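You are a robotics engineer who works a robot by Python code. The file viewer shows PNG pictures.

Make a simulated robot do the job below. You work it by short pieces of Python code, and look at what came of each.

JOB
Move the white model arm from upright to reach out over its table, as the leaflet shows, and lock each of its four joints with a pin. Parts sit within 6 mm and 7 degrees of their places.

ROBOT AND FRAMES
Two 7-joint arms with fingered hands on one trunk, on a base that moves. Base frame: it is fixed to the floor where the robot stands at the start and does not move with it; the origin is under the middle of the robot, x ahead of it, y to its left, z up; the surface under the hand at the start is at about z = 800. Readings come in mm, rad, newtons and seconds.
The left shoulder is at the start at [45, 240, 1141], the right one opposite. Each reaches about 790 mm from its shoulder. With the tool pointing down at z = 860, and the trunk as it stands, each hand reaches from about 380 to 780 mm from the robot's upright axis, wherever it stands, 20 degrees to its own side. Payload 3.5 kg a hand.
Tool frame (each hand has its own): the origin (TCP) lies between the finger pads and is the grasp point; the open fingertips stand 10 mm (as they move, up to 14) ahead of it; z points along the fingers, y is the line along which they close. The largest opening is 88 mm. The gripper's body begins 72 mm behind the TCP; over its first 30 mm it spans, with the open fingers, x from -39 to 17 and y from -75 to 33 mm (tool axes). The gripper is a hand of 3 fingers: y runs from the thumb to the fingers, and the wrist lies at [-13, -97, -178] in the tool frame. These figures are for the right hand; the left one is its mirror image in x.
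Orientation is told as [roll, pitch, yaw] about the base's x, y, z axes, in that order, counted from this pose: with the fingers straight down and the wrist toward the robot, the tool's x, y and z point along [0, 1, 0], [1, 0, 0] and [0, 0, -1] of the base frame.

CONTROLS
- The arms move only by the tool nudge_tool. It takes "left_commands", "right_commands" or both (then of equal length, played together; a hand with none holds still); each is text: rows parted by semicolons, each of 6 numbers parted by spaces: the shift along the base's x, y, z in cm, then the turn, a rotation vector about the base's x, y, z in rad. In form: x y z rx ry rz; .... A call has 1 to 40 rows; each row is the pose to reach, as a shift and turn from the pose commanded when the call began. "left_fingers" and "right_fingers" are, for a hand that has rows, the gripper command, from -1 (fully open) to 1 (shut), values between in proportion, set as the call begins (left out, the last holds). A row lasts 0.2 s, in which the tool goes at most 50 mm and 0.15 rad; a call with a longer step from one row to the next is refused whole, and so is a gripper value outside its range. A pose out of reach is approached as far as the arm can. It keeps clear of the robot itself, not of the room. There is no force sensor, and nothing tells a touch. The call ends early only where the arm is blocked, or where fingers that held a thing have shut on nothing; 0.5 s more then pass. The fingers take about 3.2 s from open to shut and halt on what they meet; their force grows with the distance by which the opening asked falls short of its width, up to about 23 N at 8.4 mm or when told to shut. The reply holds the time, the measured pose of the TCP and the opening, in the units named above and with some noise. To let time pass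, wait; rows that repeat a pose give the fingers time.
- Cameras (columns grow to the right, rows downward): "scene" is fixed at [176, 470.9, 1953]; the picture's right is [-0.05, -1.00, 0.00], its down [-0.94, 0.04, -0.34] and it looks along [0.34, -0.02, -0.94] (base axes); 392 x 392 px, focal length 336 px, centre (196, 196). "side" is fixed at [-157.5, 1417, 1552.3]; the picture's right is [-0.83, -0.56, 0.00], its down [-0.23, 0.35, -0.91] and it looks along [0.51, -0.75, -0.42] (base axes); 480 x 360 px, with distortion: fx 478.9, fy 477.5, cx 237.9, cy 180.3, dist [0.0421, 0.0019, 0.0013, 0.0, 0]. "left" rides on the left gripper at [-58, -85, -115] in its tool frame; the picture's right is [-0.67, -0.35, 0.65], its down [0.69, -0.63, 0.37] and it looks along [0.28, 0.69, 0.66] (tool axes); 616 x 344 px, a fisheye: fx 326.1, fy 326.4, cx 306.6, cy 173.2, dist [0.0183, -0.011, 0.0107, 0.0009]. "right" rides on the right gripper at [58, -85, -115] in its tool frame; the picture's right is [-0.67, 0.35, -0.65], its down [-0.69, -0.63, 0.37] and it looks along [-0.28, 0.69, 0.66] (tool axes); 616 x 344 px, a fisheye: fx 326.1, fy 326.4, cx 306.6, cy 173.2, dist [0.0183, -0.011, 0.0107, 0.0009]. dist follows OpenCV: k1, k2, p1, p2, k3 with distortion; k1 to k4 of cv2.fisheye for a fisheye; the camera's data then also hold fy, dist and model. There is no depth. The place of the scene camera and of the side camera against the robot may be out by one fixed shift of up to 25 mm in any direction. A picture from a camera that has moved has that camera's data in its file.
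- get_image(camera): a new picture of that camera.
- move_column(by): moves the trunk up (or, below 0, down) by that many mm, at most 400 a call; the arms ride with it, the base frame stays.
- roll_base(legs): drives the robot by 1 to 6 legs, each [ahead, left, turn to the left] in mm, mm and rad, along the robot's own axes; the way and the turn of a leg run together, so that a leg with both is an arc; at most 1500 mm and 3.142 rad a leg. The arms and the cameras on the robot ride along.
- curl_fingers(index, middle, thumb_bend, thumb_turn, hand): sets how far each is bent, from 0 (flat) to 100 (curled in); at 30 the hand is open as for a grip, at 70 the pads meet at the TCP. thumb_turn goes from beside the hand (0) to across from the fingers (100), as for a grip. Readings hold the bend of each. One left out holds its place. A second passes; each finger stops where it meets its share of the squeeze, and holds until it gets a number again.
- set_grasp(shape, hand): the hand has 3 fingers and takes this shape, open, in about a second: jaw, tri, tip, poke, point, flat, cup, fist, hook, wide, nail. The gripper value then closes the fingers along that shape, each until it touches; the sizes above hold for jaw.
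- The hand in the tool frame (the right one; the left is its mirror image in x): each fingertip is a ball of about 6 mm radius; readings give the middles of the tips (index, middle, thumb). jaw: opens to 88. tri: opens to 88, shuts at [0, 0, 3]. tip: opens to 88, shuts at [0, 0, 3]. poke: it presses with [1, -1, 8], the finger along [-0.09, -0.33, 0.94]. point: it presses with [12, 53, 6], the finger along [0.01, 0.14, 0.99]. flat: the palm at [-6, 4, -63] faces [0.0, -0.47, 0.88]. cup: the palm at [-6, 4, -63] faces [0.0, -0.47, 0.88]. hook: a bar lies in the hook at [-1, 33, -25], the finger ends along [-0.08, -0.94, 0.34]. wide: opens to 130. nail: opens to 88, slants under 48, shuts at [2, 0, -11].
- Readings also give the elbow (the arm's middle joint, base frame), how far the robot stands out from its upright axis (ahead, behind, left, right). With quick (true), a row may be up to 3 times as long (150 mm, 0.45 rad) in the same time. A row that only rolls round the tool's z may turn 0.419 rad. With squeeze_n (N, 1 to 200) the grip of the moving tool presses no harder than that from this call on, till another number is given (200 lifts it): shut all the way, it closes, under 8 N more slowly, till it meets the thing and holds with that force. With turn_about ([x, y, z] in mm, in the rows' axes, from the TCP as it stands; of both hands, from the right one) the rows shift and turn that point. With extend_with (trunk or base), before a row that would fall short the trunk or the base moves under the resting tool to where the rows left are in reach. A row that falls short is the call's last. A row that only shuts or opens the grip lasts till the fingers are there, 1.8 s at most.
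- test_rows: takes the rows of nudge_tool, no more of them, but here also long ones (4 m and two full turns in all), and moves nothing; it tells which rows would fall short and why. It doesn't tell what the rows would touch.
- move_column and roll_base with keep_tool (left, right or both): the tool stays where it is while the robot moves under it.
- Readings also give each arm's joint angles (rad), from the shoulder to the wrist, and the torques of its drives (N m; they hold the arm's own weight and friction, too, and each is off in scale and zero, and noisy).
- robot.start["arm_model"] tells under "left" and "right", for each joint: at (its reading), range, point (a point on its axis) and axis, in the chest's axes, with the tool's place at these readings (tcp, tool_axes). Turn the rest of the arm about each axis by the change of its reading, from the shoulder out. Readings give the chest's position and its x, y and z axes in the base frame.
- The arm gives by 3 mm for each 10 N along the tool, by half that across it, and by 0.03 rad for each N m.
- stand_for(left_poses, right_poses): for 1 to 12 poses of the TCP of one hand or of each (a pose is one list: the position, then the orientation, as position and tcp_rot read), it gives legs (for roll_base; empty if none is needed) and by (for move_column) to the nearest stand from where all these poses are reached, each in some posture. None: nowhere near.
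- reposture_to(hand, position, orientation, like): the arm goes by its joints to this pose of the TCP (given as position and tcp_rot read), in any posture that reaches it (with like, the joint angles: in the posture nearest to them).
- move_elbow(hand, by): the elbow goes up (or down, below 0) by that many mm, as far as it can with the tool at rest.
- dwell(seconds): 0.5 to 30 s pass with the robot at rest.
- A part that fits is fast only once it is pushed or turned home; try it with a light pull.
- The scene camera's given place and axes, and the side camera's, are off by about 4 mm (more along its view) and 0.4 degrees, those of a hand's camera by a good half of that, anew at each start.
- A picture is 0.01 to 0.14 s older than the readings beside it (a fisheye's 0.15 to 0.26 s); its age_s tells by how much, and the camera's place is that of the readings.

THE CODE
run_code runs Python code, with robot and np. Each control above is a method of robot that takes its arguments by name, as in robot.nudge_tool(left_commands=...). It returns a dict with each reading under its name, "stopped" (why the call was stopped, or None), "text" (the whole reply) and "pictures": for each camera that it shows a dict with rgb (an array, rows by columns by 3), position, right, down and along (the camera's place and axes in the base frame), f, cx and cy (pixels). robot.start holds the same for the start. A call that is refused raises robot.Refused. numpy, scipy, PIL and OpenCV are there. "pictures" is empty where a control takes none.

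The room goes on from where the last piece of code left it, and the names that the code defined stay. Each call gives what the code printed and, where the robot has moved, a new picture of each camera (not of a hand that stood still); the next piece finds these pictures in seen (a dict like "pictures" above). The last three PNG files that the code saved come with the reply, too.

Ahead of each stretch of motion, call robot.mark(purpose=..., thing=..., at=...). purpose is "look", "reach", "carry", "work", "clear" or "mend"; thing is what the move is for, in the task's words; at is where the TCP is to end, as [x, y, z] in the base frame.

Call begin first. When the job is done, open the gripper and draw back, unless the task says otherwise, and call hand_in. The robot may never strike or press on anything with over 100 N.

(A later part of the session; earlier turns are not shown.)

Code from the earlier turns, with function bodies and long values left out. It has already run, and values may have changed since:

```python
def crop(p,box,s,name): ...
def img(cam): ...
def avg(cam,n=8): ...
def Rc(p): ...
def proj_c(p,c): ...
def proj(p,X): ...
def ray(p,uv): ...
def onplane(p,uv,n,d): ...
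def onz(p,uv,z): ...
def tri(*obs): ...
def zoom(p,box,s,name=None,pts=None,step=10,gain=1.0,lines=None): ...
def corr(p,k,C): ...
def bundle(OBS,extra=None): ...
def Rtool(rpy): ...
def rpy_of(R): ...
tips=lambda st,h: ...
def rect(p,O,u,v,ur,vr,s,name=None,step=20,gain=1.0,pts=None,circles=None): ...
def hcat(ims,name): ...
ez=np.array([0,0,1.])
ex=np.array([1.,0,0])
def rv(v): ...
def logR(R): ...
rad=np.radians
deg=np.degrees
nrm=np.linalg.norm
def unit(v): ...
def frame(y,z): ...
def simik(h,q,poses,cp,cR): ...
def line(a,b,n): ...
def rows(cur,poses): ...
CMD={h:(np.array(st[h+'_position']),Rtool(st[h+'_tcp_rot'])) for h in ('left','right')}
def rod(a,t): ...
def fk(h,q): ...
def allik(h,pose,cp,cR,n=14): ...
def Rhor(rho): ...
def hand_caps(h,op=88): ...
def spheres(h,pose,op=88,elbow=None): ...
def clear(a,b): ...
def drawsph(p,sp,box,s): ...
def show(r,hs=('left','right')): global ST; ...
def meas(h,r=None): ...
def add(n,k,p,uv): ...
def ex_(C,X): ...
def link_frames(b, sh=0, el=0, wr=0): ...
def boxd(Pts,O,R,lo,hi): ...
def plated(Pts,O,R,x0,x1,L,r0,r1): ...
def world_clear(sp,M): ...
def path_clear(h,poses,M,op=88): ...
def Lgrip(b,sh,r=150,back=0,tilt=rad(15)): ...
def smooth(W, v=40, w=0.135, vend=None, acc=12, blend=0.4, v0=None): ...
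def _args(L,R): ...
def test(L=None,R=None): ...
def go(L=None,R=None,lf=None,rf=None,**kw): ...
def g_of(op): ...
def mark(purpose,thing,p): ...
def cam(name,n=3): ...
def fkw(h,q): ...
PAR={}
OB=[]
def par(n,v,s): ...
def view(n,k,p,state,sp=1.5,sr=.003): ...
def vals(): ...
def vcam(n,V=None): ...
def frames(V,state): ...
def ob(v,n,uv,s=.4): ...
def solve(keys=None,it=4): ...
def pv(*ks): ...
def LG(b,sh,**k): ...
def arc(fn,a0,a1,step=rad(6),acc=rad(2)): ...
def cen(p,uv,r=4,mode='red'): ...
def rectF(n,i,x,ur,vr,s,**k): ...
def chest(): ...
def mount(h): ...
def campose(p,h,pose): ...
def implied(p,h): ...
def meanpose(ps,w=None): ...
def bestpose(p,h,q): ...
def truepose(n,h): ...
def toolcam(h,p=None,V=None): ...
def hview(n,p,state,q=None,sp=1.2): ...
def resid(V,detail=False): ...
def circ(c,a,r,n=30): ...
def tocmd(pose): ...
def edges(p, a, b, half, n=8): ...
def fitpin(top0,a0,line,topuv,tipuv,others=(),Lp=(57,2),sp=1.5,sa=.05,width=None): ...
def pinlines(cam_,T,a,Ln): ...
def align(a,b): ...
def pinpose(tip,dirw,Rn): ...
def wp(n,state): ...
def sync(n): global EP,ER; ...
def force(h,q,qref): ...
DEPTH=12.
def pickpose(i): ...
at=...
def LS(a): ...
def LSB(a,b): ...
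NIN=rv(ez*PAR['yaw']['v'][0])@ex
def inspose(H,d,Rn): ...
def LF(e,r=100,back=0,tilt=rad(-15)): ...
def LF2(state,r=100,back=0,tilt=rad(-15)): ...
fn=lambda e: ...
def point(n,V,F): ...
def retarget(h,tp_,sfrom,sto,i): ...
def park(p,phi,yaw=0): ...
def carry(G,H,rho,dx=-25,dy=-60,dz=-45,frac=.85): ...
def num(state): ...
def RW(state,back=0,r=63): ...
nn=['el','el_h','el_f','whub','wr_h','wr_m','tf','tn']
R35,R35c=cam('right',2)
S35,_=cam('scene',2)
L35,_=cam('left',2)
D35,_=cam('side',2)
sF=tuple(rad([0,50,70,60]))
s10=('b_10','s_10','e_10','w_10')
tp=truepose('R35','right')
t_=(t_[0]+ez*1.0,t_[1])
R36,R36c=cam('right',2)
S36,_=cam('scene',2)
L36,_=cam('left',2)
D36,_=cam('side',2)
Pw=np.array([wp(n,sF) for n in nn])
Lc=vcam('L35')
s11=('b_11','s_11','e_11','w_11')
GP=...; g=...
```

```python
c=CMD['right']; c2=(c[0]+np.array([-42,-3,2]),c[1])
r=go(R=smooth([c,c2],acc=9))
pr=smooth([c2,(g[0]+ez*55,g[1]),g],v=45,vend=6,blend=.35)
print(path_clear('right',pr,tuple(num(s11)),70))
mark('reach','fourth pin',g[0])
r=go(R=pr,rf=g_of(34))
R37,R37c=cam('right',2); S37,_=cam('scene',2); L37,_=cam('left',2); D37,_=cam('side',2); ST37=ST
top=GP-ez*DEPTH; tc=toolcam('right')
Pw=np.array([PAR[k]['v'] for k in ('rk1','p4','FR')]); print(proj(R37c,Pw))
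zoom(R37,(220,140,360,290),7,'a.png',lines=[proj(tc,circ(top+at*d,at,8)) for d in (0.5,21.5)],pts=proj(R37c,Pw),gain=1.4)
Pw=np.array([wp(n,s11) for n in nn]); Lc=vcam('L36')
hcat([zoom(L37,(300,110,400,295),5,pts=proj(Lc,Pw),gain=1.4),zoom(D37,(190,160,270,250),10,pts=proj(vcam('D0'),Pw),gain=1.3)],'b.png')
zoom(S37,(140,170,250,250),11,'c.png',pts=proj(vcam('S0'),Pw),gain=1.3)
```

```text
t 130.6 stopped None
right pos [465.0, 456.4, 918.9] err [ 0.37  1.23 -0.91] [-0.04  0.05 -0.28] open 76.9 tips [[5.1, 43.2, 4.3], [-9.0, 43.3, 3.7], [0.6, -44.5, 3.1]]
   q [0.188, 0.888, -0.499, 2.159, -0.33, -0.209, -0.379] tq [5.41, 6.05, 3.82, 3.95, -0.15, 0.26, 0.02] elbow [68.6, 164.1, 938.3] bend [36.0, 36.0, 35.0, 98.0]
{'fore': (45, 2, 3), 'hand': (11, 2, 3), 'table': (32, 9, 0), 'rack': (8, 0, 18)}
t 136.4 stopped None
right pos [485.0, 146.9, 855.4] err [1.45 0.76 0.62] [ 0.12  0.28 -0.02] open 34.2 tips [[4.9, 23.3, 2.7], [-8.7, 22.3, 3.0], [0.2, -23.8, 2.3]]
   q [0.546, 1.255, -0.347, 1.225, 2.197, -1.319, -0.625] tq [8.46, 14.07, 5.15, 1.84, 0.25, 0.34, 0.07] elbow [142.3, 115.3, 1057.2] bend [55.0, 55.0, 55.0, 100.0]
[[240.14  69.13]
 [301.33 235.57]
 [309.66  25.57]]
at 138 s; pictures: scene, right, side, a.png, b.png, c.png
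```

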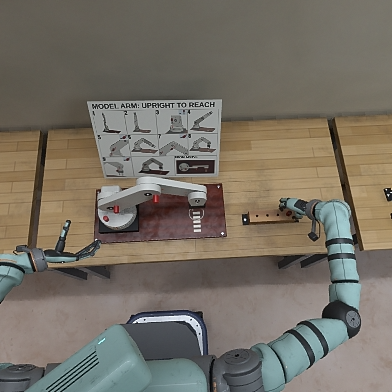

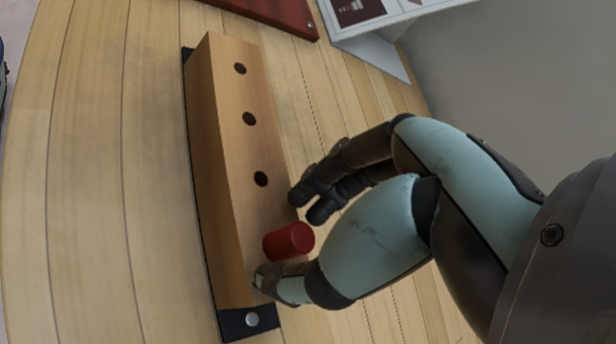

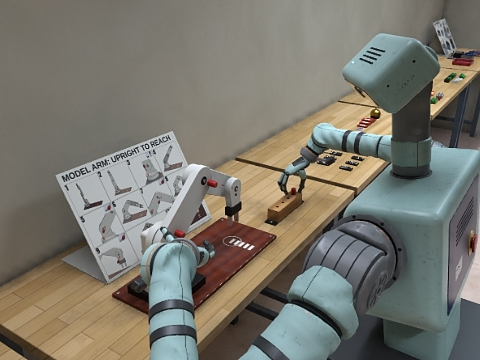

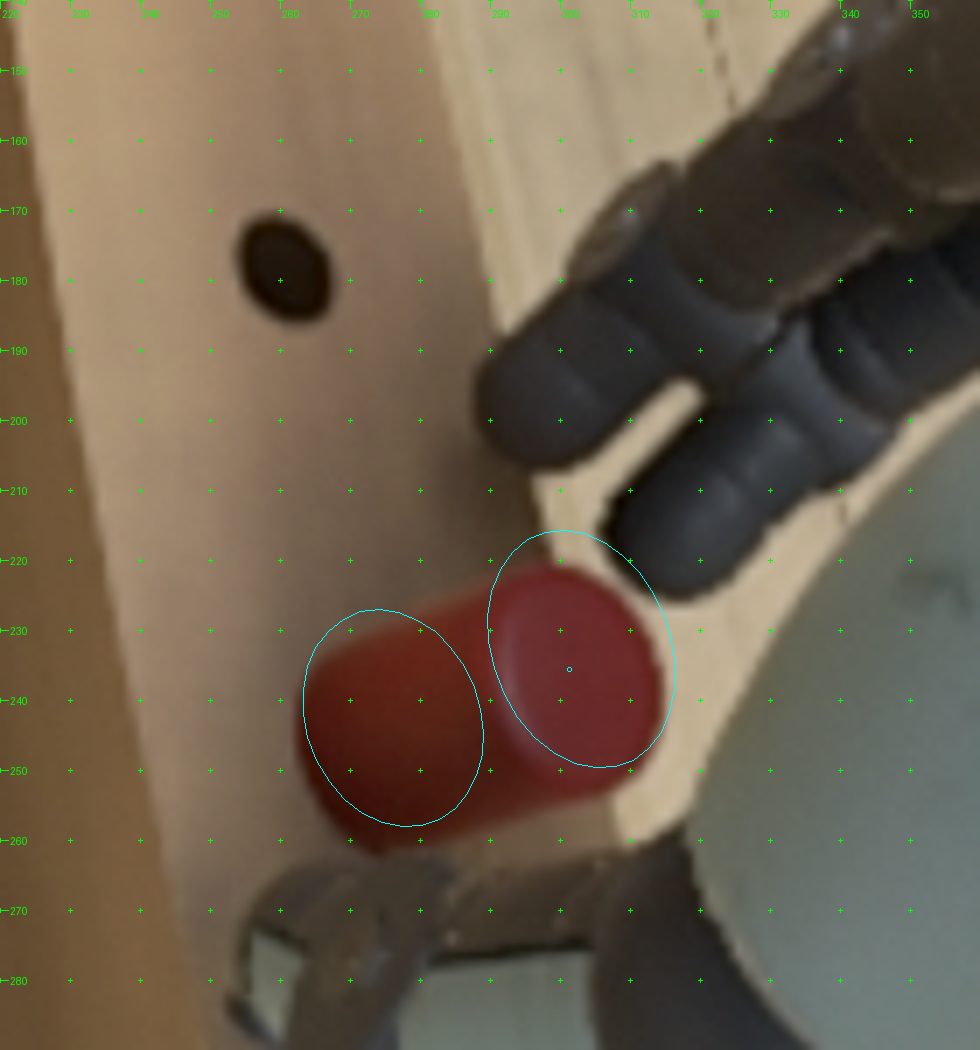

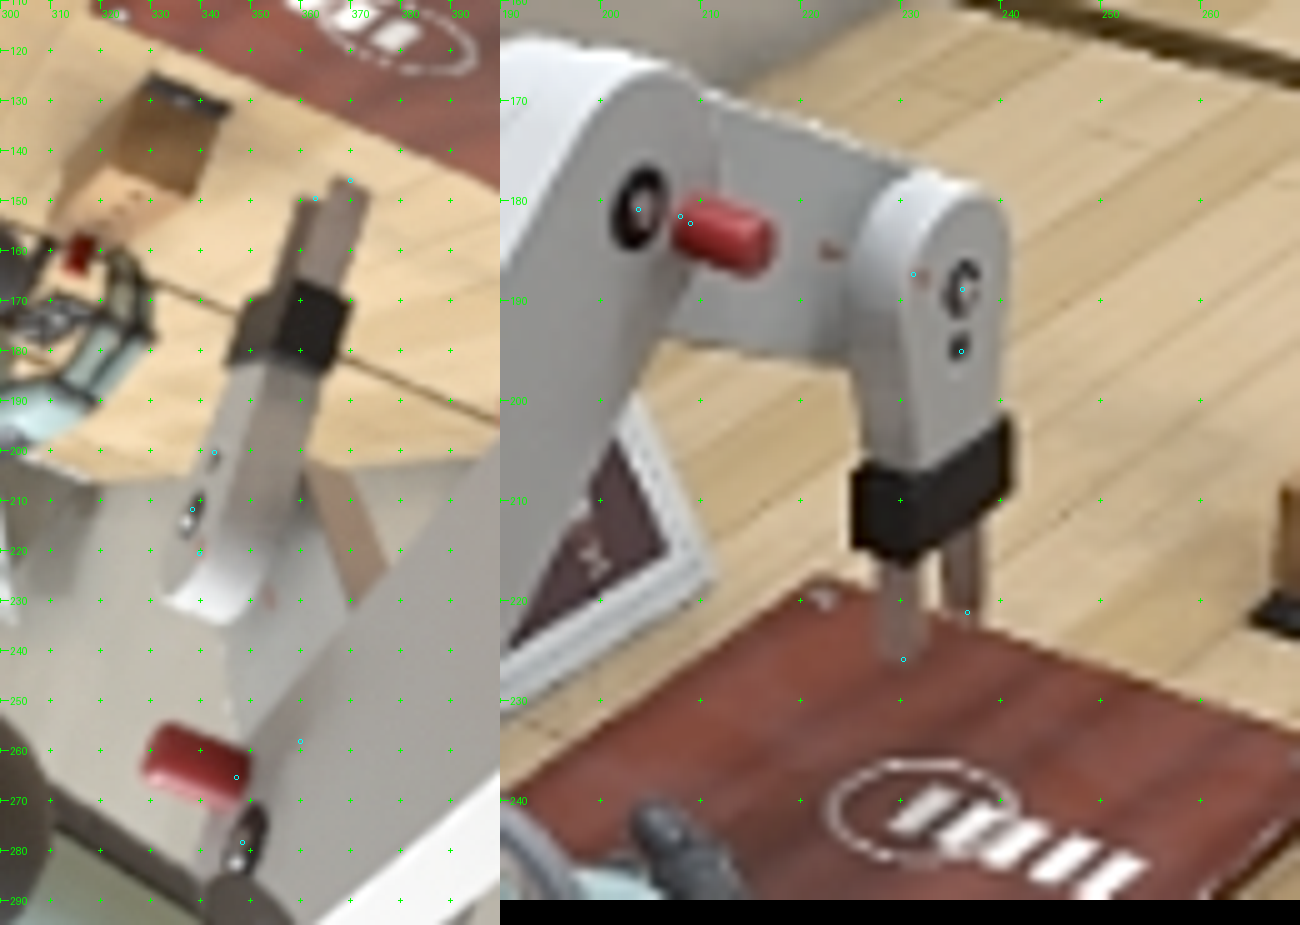

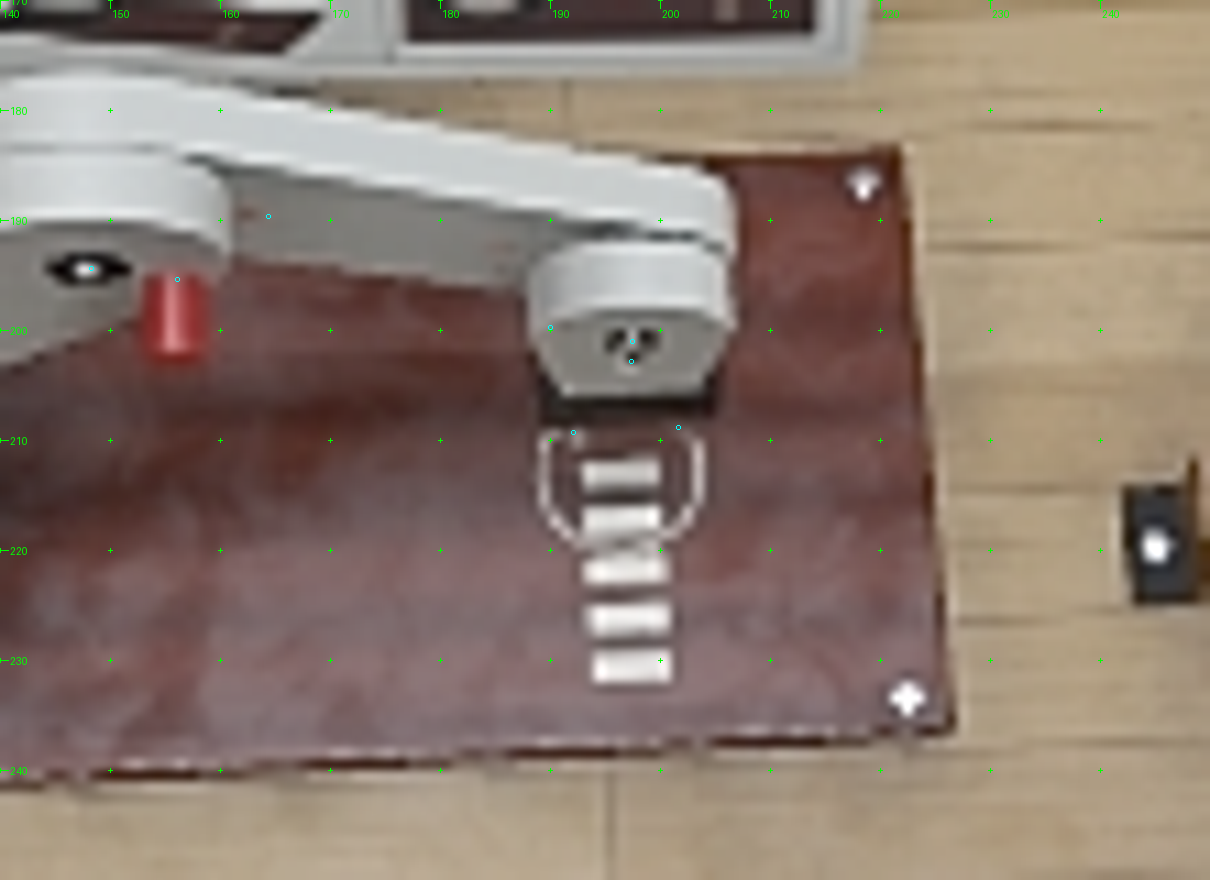

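```python
hview('R37',R37,s11)
for n,uv in dict(p4=(302,236.8),rk1=cen(R37,(240,68),9,'dark'),FR=cen(R37,(310,24),4,'bright')).items(): ob('R37',n,uv,.6)
solve(['vR37']); tp=sync('R37'); print(pickpose(4)[0]-tp[0])
G4=tocmd(pickpose(4)); HW=wp('wr_h',s11)
PT,PA,PL=np.array([-1.3,.5,-9.]),unit([0,-.02,1]),57.5
EP=np.array([.3,0,0.]); ER=np.eye(3)
ok=False
for rho in (0,-15,-28):
    pr=carry(G4,HW,rho,dx=-22,dy=-50,dz=-12,frac=.87); pre=pr[-1]
    tipsph=np.array([[*(p+R@(PT+PA*PL)),5,30] for p,R in pr[5:]])
    print(rho,len(pr),path_clear('right',pr[4:]+[(pre[0]+ex*46,pre[1])],tuple(num(s11)),12),world_clear(tipsph,tuple(num(s11))))
    ok=test(R=pr+[(pre[0]+ex*47,pre[1])])
    if ok: break
if ok:
    r=go(R=[G4]*4,rf=1,squeeze_n=9)
    if 3<r['right_opening']<17:
        mark('carry','fourth pin, to the wrist joint',pr[-1][0])
        r=go(R=pr,squeeze_n=8)
    R38,R38c=cam('right',2); S38,_=cam('scene',2); D38,_=cam('side',2); L38,L38c=cam('left',2); ST38=ST
    nn=['el','el_f','whub','wr_h','wr_m','tf','tn']; Pw=np.array([wp(n,s11) for n in nn]); print(dict(zip(nn,proj(R38c,Pw).round(1).tolist())))
    zoom(R38,(90,110,340,330),5,'a.png',lines=pinlines(tc,PT,PA,PL),pts=proj(R38c,Pw),gain=1.3)
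    m=meas('right')
    zoom(L38,(280,140,380,240),9,'b.png',lines=[proj(Lc,np.array([HW,HW-NIN*60]))],pts=proj(Lc,Pw),gain=1.2)
    hcat([zoom(D38,(220,175,270,225),12),zoom(S38,(172,190,222,240),12)],'c.png')
```

```text
rms 0.8556707448931996
sync [ 1.72  2.11 -0.63] [ 0.1   0.19 -0.03]
[-2.02 -1.81  0.13]
0 23 {'fore': (24, 2, 19), 'hand': (3, 2, 19)} {'upper': (131, 30), 'fore': (27, 30), 'hand': (6, 30), 'post': (223, 30), 'turn': (219, 30), 'table': (65, 30), 'rack': (39, 30)}
every row is in reach
right fingertips at the last pose, as now bent (base frame): [[492.0, 481.0, 956.0], [492.0, 481.0, 970.0], [492.0, 434.0, 961.0]]
t 141.2 stopped None
right pos [481.3, 145.7, 855.0] err [-0.23  1.38  0.09] [ 0.14  0.39 -0.05] open 7.7 tips [[4.9, 9.8, 3.7], [-9.2, 9.9, 3.7], [0.2, -13.3, 3.2]]
   q [0.534, 1.262, -0.34, 1.232, 2.204, -1.318, -0.627] tq [8.71, 14.18, 4.42, 1.5, 0.22, 0.11, 0.11] elbow [139.4, 118.0, 1057.9] bend [65.0, 66.0, 65.0, 100.0]
t 146.9 stopped None
right pos [443.1, 459.0, 959.8] err [ 0.83  0.89 -1.27] [-0.06  0.16  0.2 ] open 10.0 tips [[5.5, 9.1, 3.5], [-9.2, 11.2, 2.9], [-0.1, -11.5, 2.6]]
   q [0.105, 0.829, -0.326, 2.311, 0.489, -0.314, -1.136] tq [5.2, 6.74, 3.07, 4.35, -0.02, 0.49, 0.02] elbow [50.2, 174.9, 923.4] bend [67.0, 66.0, 65.0, 100.0]
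{'el': [376.0, 204.2], 'el_f': [332.4, 227.6], 'whub': [257.7, 275.5], 'wr_h': [234.9, 257.3], 'wr_m': [285.6, 260.7], 'tf': [98.8, 174.1], 'tn': [134.5, 141.8]}
at 148 s; pictures: scene, right, side, a.png, b.png, c.png
```

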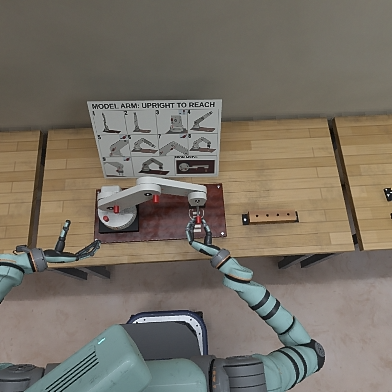

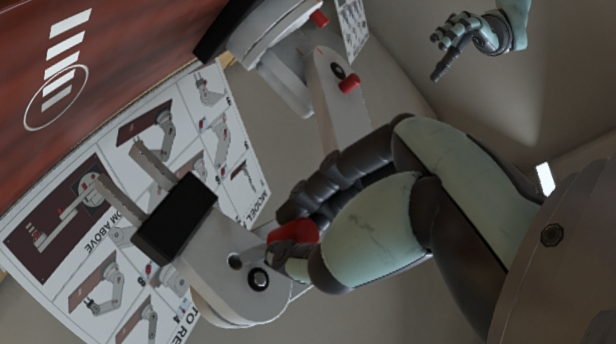

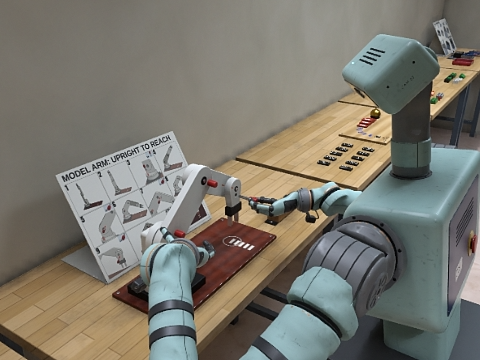

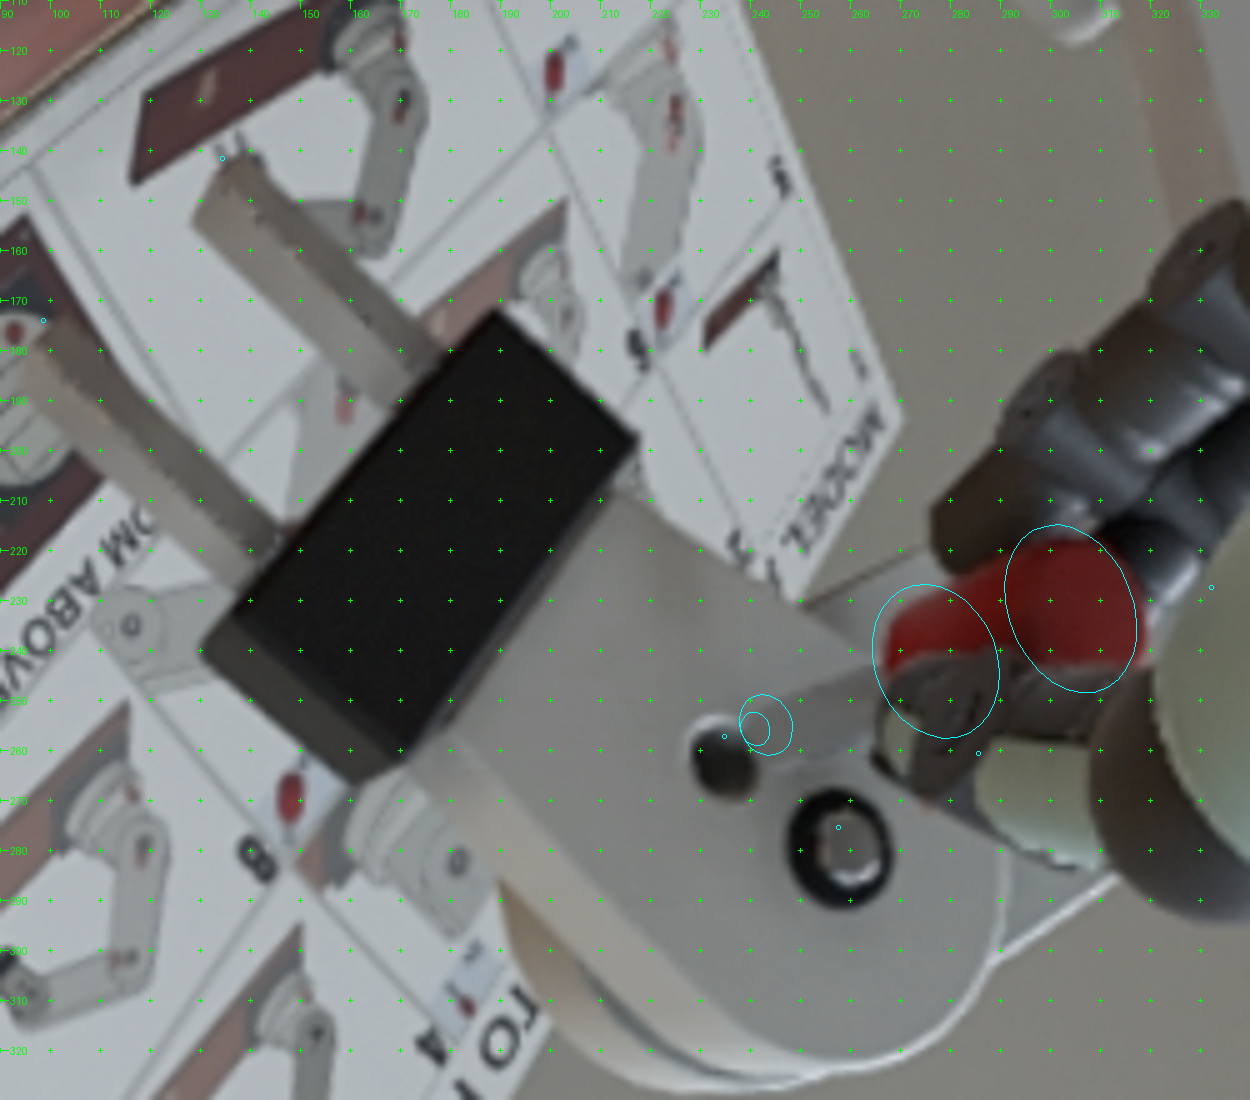

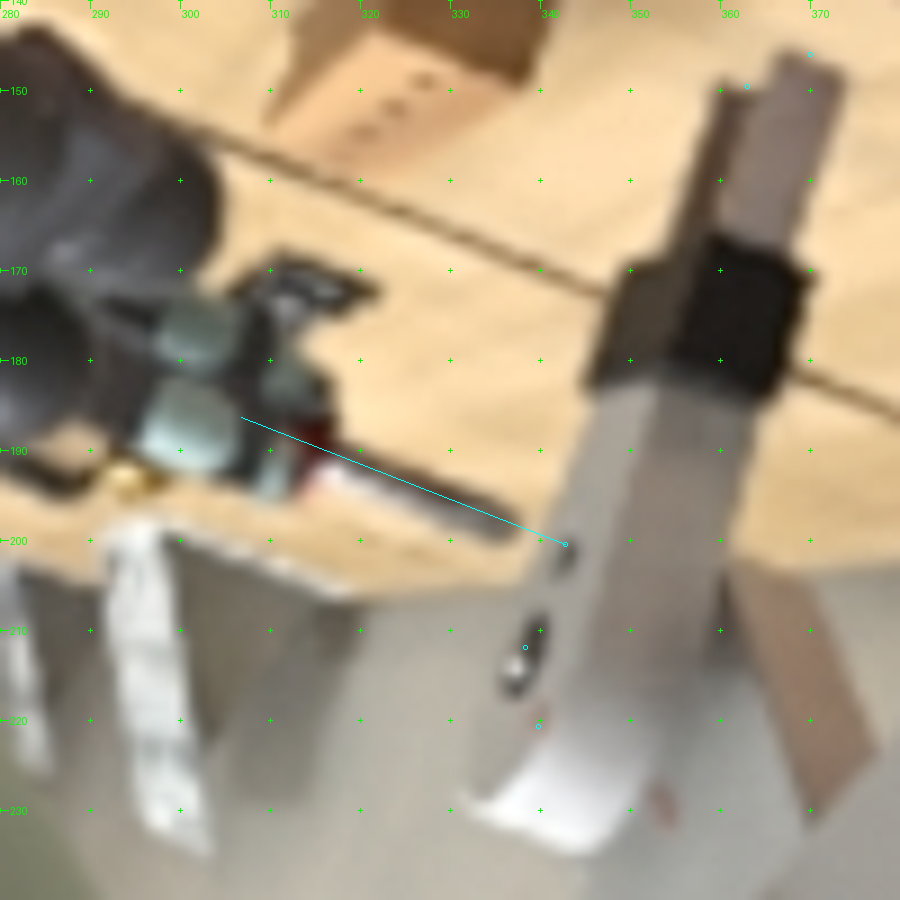

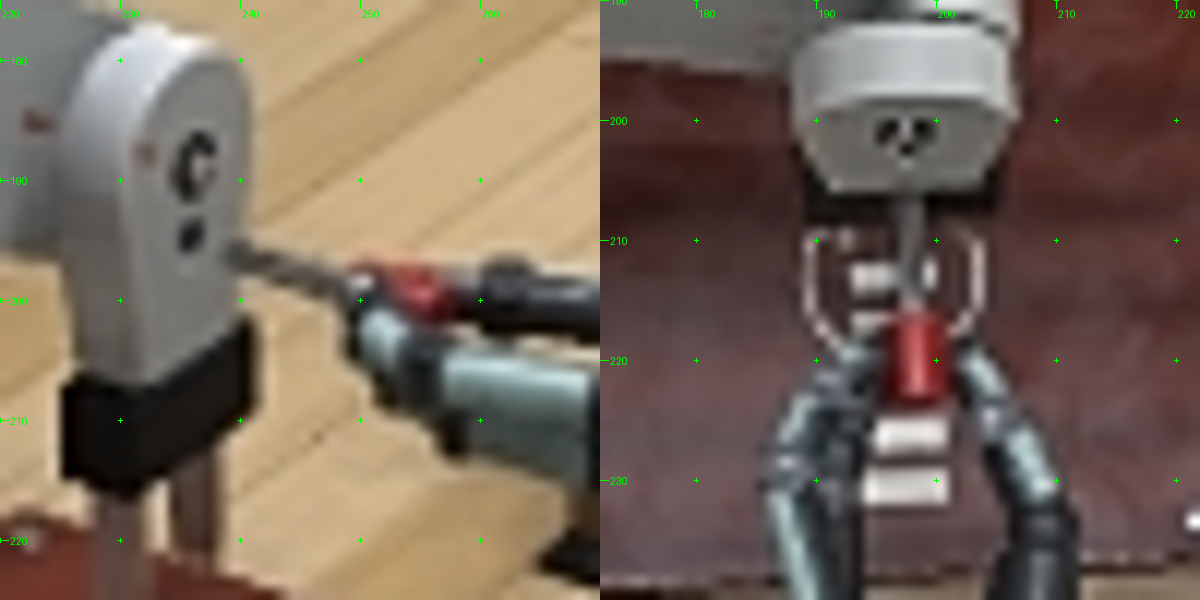

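```python
R38b=img('right'); L38b=img('left')
print([(v,n,np.round(e,1)) for v,n,e in resid(vals(),True) if nrm(e)>2])
OB[:]=[o for o in OB if not(o[0]=='R36' and o[1]=='FR')]
hview('R38',R38,s11)
for n,uv,s_ in (('whub',(258,279.8),.6),('wr_h',(234.8,261.3),.5),('tn',(134.5,146.5),1.2),('tf',(99,179.3),1.2),('shub',cen(R38,(338,70),9,'dark'),2)): ob('R38',n,uv,s_)
ob('L36','wr_h',(343,201),.5)
solve(); pv(*s11,'rh')
print([(v,n,np.round(e,1)) for v,n,e in resid(vals(),True) if v[1:] in('38','36') and nrm(e)>.4])
tp=sync('R38'); Lc=vcam('L36'); Sc=vcam('S36'); Dc=vcam('D36'); tc=toolcam('right')
EL=edges(L38,(321,193.3),(334,197.8),2.5,5); print([(c.round(1).tolist(),round(w,1)) for c,w in EL])
E=edges(R38b,(246,255),(260,250),6.5,4); print([(c.round(1).tolist(),round(w,1)) for c,w in E])
PT,PA,PL=fitpin(PT,PA,[c for c,w in E],(306.3,233.3),None,[(Lc,tp,'line',c,.6) for c in ((321,193.5),(328,195.9),(334,197.9))]+[(Lc,tp,57,(337,199),.8),(Sc,tp,'line',(197.7,208),.3),(Sc,tp,'line',(198,214),.3),(Sc,tp,11,(198.3,219.8),.4),(Dc,tp,'line',(244,197.6),.4)],Lp=(57.5,.3),sp=2,sa=.1)
HW=wp('wr_h',s11); print('world axis',tp[1]@PA,'tip',tp[0]+tp[1]@(PT+PA*PL),'hole',HW)
hcat([zoom(R38b,(215,205,330,280),7,lines=pinlines(tc,PT,PA,PL),gain=1.5),zoom(L38b,(295,170,355,225),9,lines=pinlines(Lc,tp[0]+tp[1]@PT,tp[1]@PA,PL)+[proj(Lc,np.array([HW,HW-NIN*60]))])],'a.png')
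```

```text
[('L36', 'tf', array([-7. ,  3.1])), ('L36', 'tn', array([ 8.1, -3.9])), ('left', 'tip', array([-4.6, -2.8]))]
rms 0.8467302133243947
b_11 [-0.36] +- [0.14]
s_11 [50.09] +- [0.19]
e_11 [68.87] +- [0.29]
w_11 [61.36] +- [0.33]
rh [26.75 24.05 19.  ] +- [0.22 0.27 0.3 ]
[('R36', 'whub', array([-0.4, -0.1])), ('R36', 'tn', array([0.8, 0.3])), ('D36', 'tn', array([ 0.5, -0.2])), ('L36', 'el', array([0.1, 0.8])), ('L36', 'whub', array([0.4, 0.2])), ('L36', 'tf', array([-6.8,  3.4])), ('L36', 'tn', array([ 8.2, -3.6])), ('L36', 'RL', array([-0.4, -0.1])), ('R38', 'tf', array([-0.3, -0.4])), ('R38', 'shub', array([0.9, 0.8]))]
sync [ 1.29  0.74 -1.16] [-0.09  0.15  0.21]
[([321.3, 192.6], np.float64(2.8)), ([324.5, 193.7], np.float64(3.4)), ([327.7, 195.0], np.float64(4.0)), ([330.9, 196.3], np.float64(4.5)), ([334.1, 197.5], np.float64(4.9))]
[([246.3, 256.0], np.float64(12.8)), ([251.0, 254.4], np.float64(13.7)), ([255.6, 252.4], np.float64(13.4)), ([260.4, 251.0], np.float64(14.6))]
top [-2.28  0.02 -8.81] axis [-0.02  0.    1.  ] dev deg 1.5 L 57.5 tip [-3.21  0.02 48.69] res [-0.5 -0.2  0.1  0.2 -0.2  0.   0.4  0.1  0.9 -0.   0.2  0.3  2.3  1.6  1.   0.7 -0.4  1.7  1.  -0.2  0.5 -0.1]
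world axis [1.   0.03 0.01] tip [492.23 460.26 962.99] hole [501.05 458.74 962.69]
at 150 s; pictures: a.png
```

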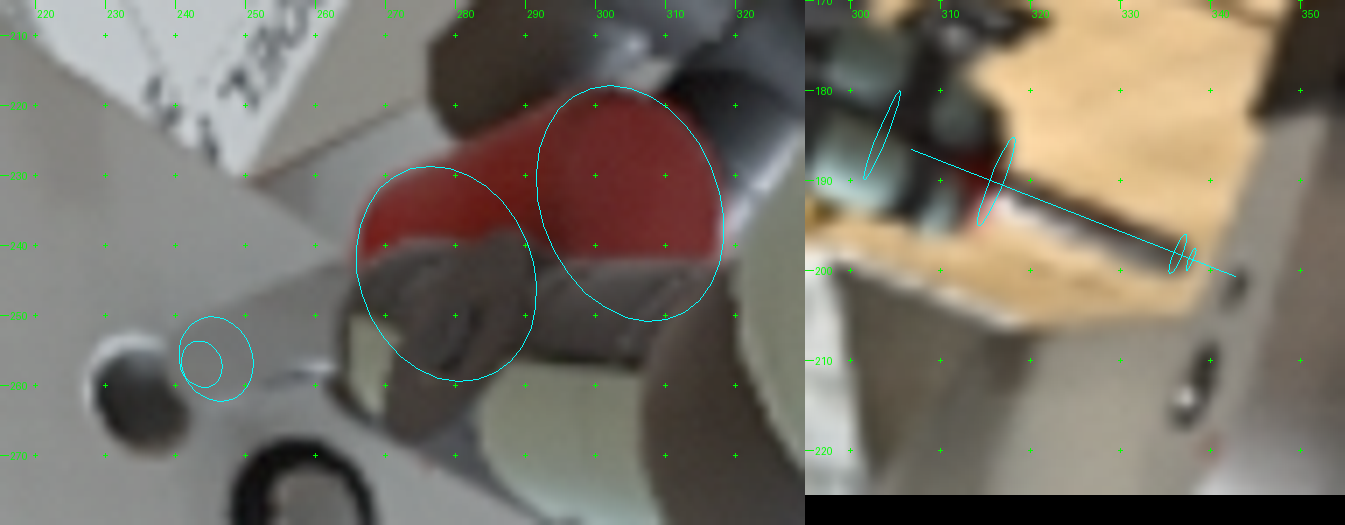

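```python
OB[:]=[(v,{'tf':'tn','tn':'tf'}.get(n,n) if v=='L36' else n,uv,s_) for v,n,uv,s_ in OB]
solve(); pv(*s11)
tp=sync('R38'); Lc=vcam('L36'); Sc=vcam('S36'); Dc=vcam('D36'); tc=toolcam('right')
PT,PA,PL=fitpin(np.array([-1.8,.2,-9.]),unit([0,-.015,1]),[c for c,w in E],(306.3,233.3),None,[(Lc,tp,'line',c,.6) for c in ((321,193.2),(328,195.7),(334,197.9))]+[(Lc,tp,57,(337,199),.8),(Sc,tp,'line',(197.7,208),.3),(Sc,tp,'line',(198,214),.3),(Sc,tp,11,(198.3,219.8),.4),(Dc,tp,'line',(244,197.6),.4)],Lp=(57.5,.3),sp=2,sa=.03)
HW=wp('wr_h',s11); tipw=tp[0]+tp[1]@(PT+PA*PL); print('world axis',tp[1]@PA,'tip',tipw,'hole',HW)
Rn=tp[1]; HI=HW+np.array([0,-.2,0])
if nrm((tipw-HW)[1:])<3:
    mark('work','fourth pin, into the wrist joint',inspose(HI,35.5,Rn)[0])
    r=go(R=[inspose(HI,d,Rn) for d in (-6.5,-3,1,6,11,16,20,24,28,31,33)])
    R39,R39c=cam('right',2); S39,_=cam('scene',2); L39,_=cam('left',2); ST39=ST
    Pw=np.array([wp(n,s11) for n in nn])
    hcat([zoom(R39,(215,205,330,300),6,lines=pinlines(tc,PT,PA,PL),gain=1.5),zoom(L39,(305,140,385,235),8,lines=[proj(Lc,circ(HW-NIN*d,NIN,8)) for d in (0.5,21.5)],pts=proj(Lc,Pw),gain=1.3)],'a.png')
    zoom(S39,(140,170,250,250),11,'c.png',pts=proj(vcam('S0'),Pw),gain=1.3)
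    print(force('right',ST,ST38))
```

```text
rms 0.49583219732778455
b_11 [-0.38] +- [0.14]
s_11 [50.08] +- [0.19]
e_11 [68.87] +- [0.29]
w_11 [61.25] +- [0.33]
sync [ 1.22  0.74 -1.15] [-0.1   0.14  0.21]
top [-2.38  0.17 -8.63] axis [-0.01 -0.01  1.  ] dev deg 0.6 L 57.5 tip [-2.94 -0.37 48.86] res [-0.3 -0.   0.2  0.3 -0.2 -0.   0.3  0.1  0.8 -0.   0.2  0.2  1.7  1.3  1.   0.7 -0.5  1.3  0.8 -0.2  0.4 -0.1]
world axis [1.   0.02 0.01] tip [492.35 459.87 962.74] hole [500.97 458.74 962.72]
t 153.0 stopped None
right pos [484.6, 458.4, 961.0] err [ 0.74  0.77 -0.4 ] [-0.06 -0.19  0.04] open 10.0 tips [[5.5, 9.1, 3.5], [-10.2, 10.0, 3.6], [-0.1, -11.5, 2.6]]
   q [0.23, 0.81, -0.351, 2.189, 0.546, -0.318, -1.159] tq [6.89, 6.09, 3.92, 3.9, -0.13, 0.44, 0.03] elbow [87.0, 182.7, 923.6] bend [67.0, 67.0, 65.0, 100.0]
[6.26 2.16 0.29]
at 154 s; pictures: scene, right, side, a.png, c.png
```

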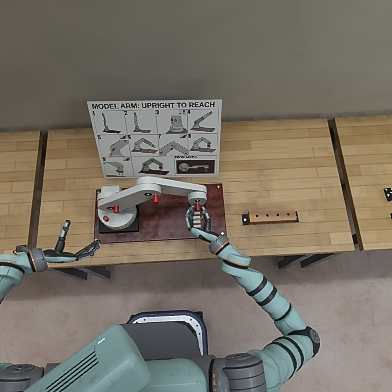

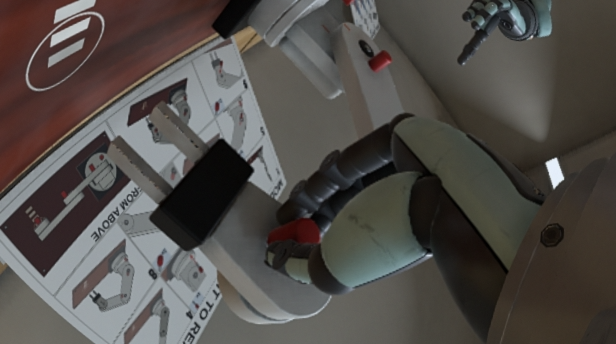

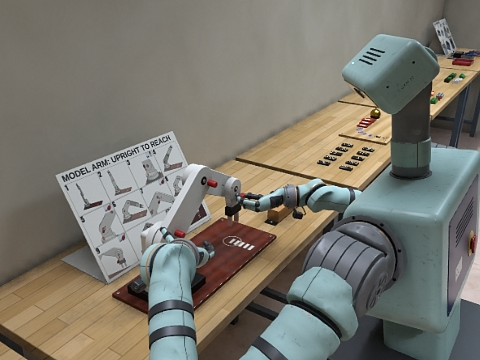

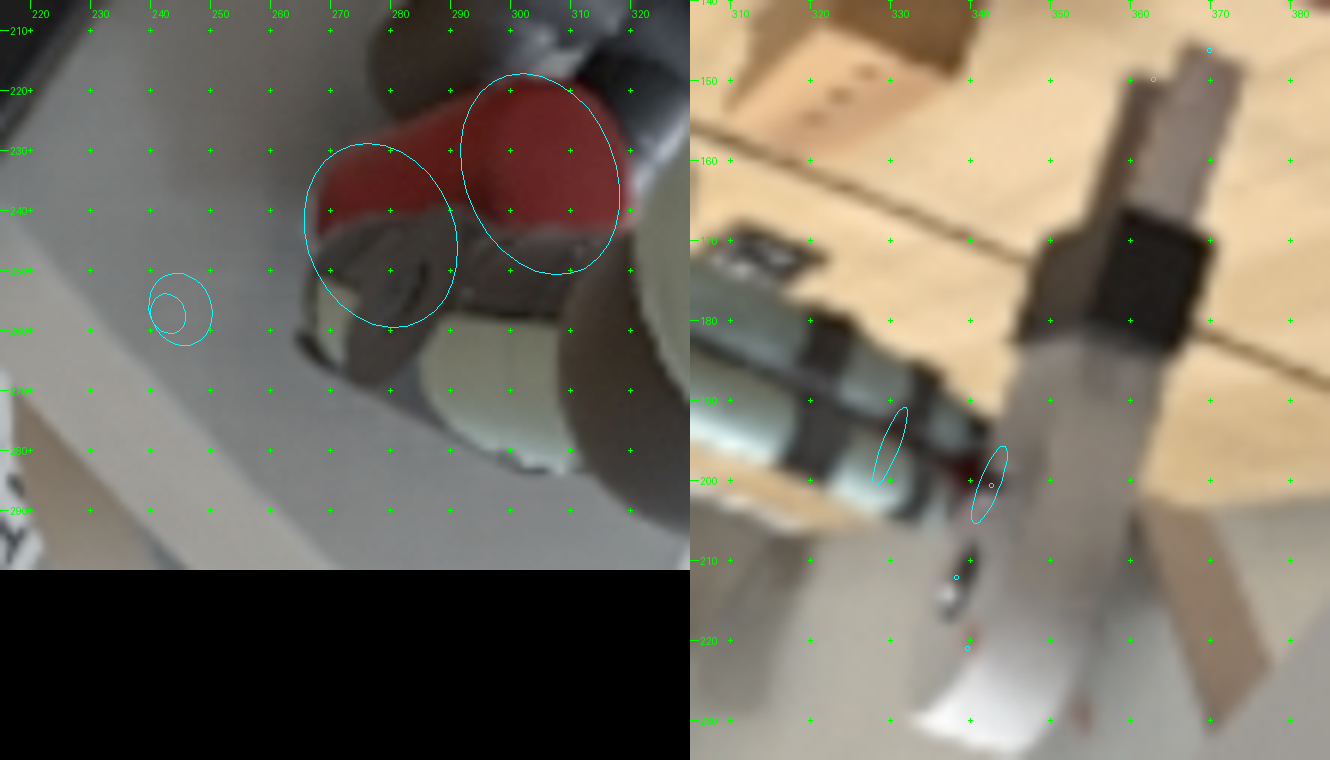

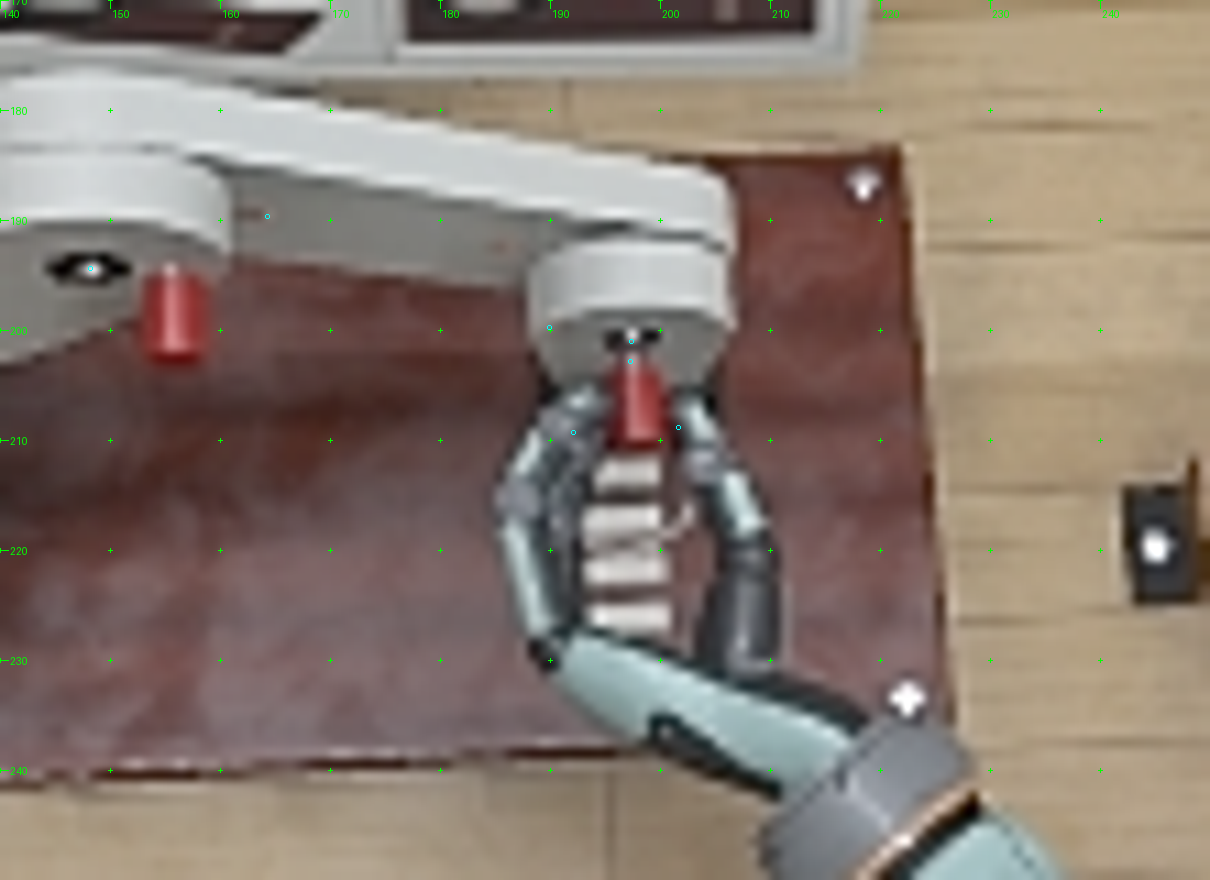

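```python
r=go(R=[inspose(HI,d,Rn) for d in (35,37,38)])
R40,R40c=cam('right',2); S40,_=cam('scene',2); L40,_=cam('left',2); ST40=ST
Pw=np.array([wp(n,sF) for n in nn]); HN=wp('wr_h',(0,*s11[1:]))
hcat([zoom(R40,(215,205,330,300),6,lines=pinlines(tc,PT,PA,PL),gain=1.5),zoom(L40,(305,140,385,235),8,lines=[proj(Lc,circ(HN-NIN*d,NIN,8)) for d in (0.5,21.5)],pts=proj(Lc,Pw),gain=1.3)],'a.png')
zoom(S40,(140,170,250,250),11,'c.png',pts=proj(vcam('S0'),Pw),gain=1.3)
print([cen(p,(360,175),14,'dark') for p in (L38,L39,L40)])
```

```text
t 156.8 stopped None
right pos [488.1, 457.1, 960.8] err [-0.76 -0.56 -0.6 ] [-0.01 -0.19  0.04] open 11.4 tips [[5.5, 9.1, 3.5], [-9.0, 10.5, 2.1], [0.3, -12.0, 1.8]]
   q [0.246, 0.81, -0.356, 2.175, 0.55, -0.316, -1.157] tq [6.63, 7.01, 4.41, 4.22, -0.16, 0.46, 0.01] elbow [88.6, 180.6, 922.5] bend [68.0, 67.0, 65.0, 100.0]
[array([359.11, 175.11]), array([359.24, 175.12]), array([361.03, 175.97])]
at 158 s; pictures: scene, right, side, a.png, c.png
```

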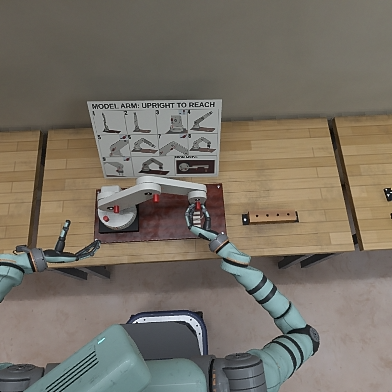

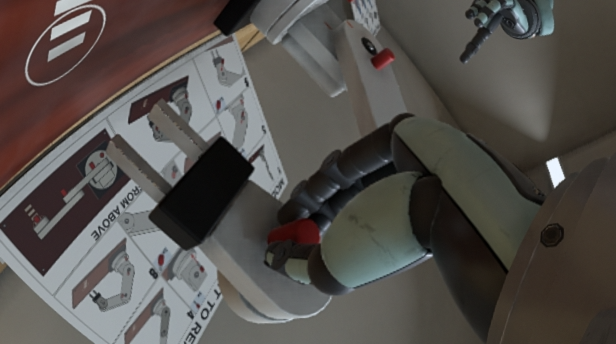

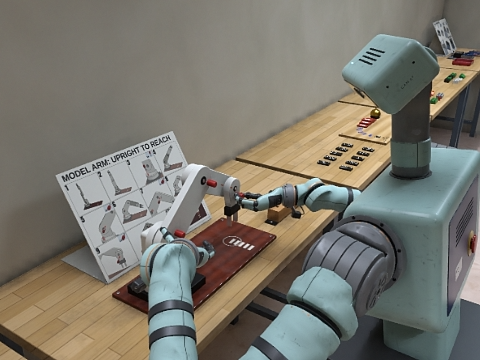

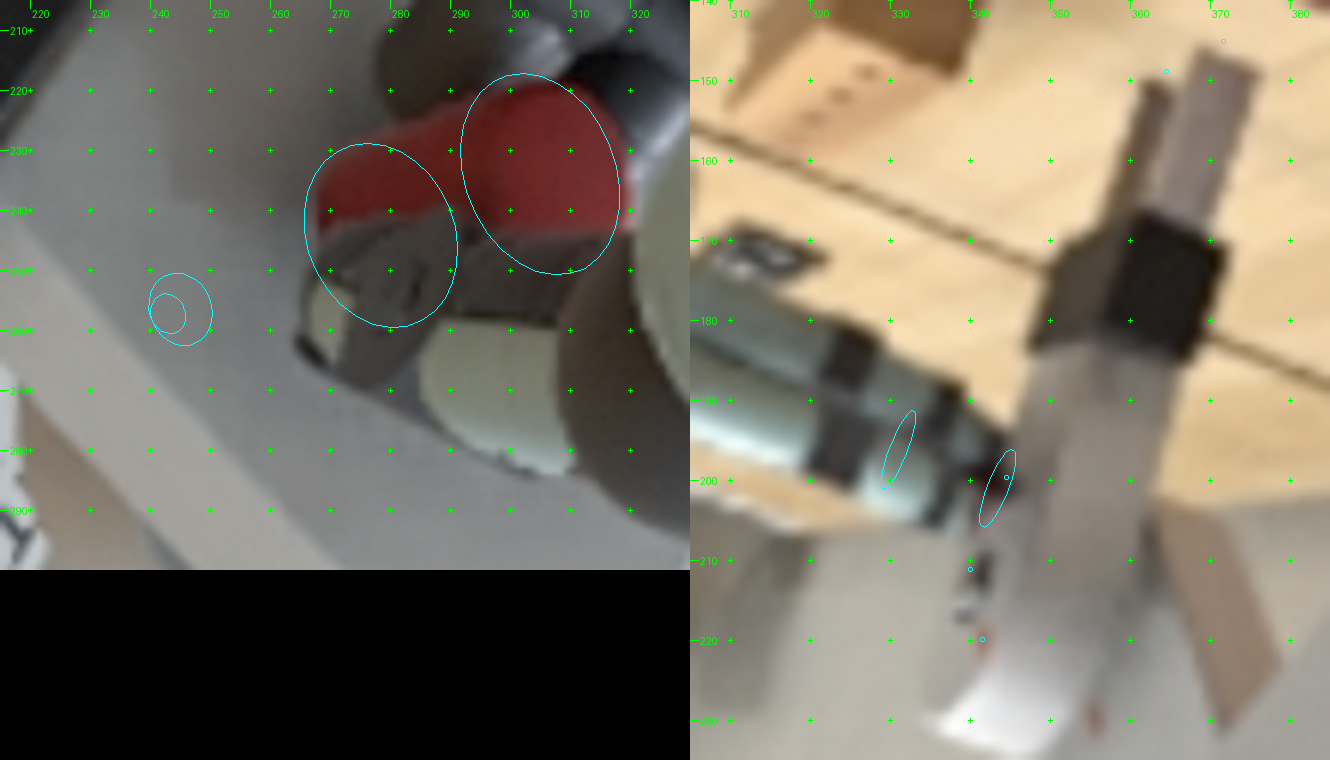

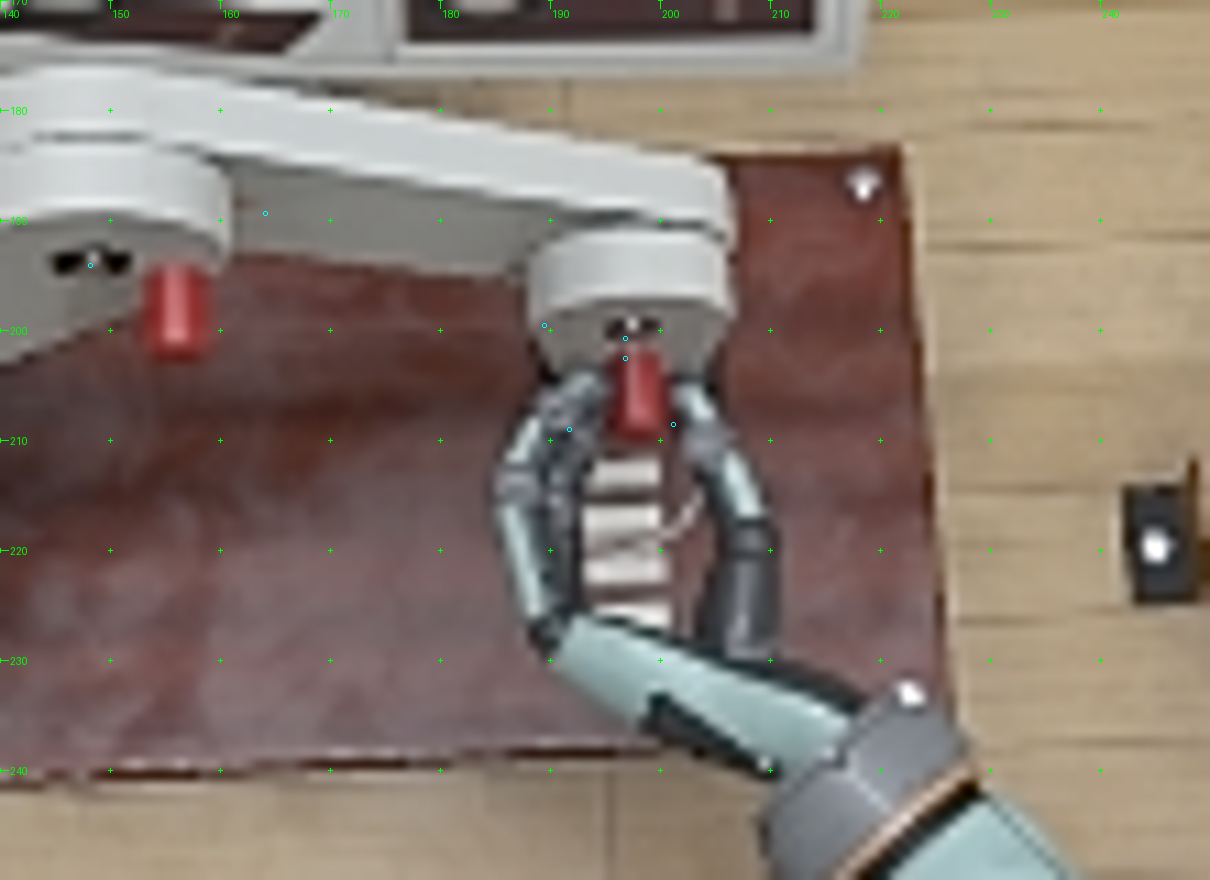

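```python
L41,_=cam('left',5); R41,_=cam('right',3); D41,_=cam('side',4)
hcat([zoom(L41,(325,182,360,222),20,gain=1.7,step=5),zoom(D41,(226,183,256,208),22,gain=1.3,step=5)],'a.png')
zoom(R41,(100,90,340,330),5.5,'b.png',gain=1.4)
```

```text
at 162 s; pictures: a.png, b.png
```

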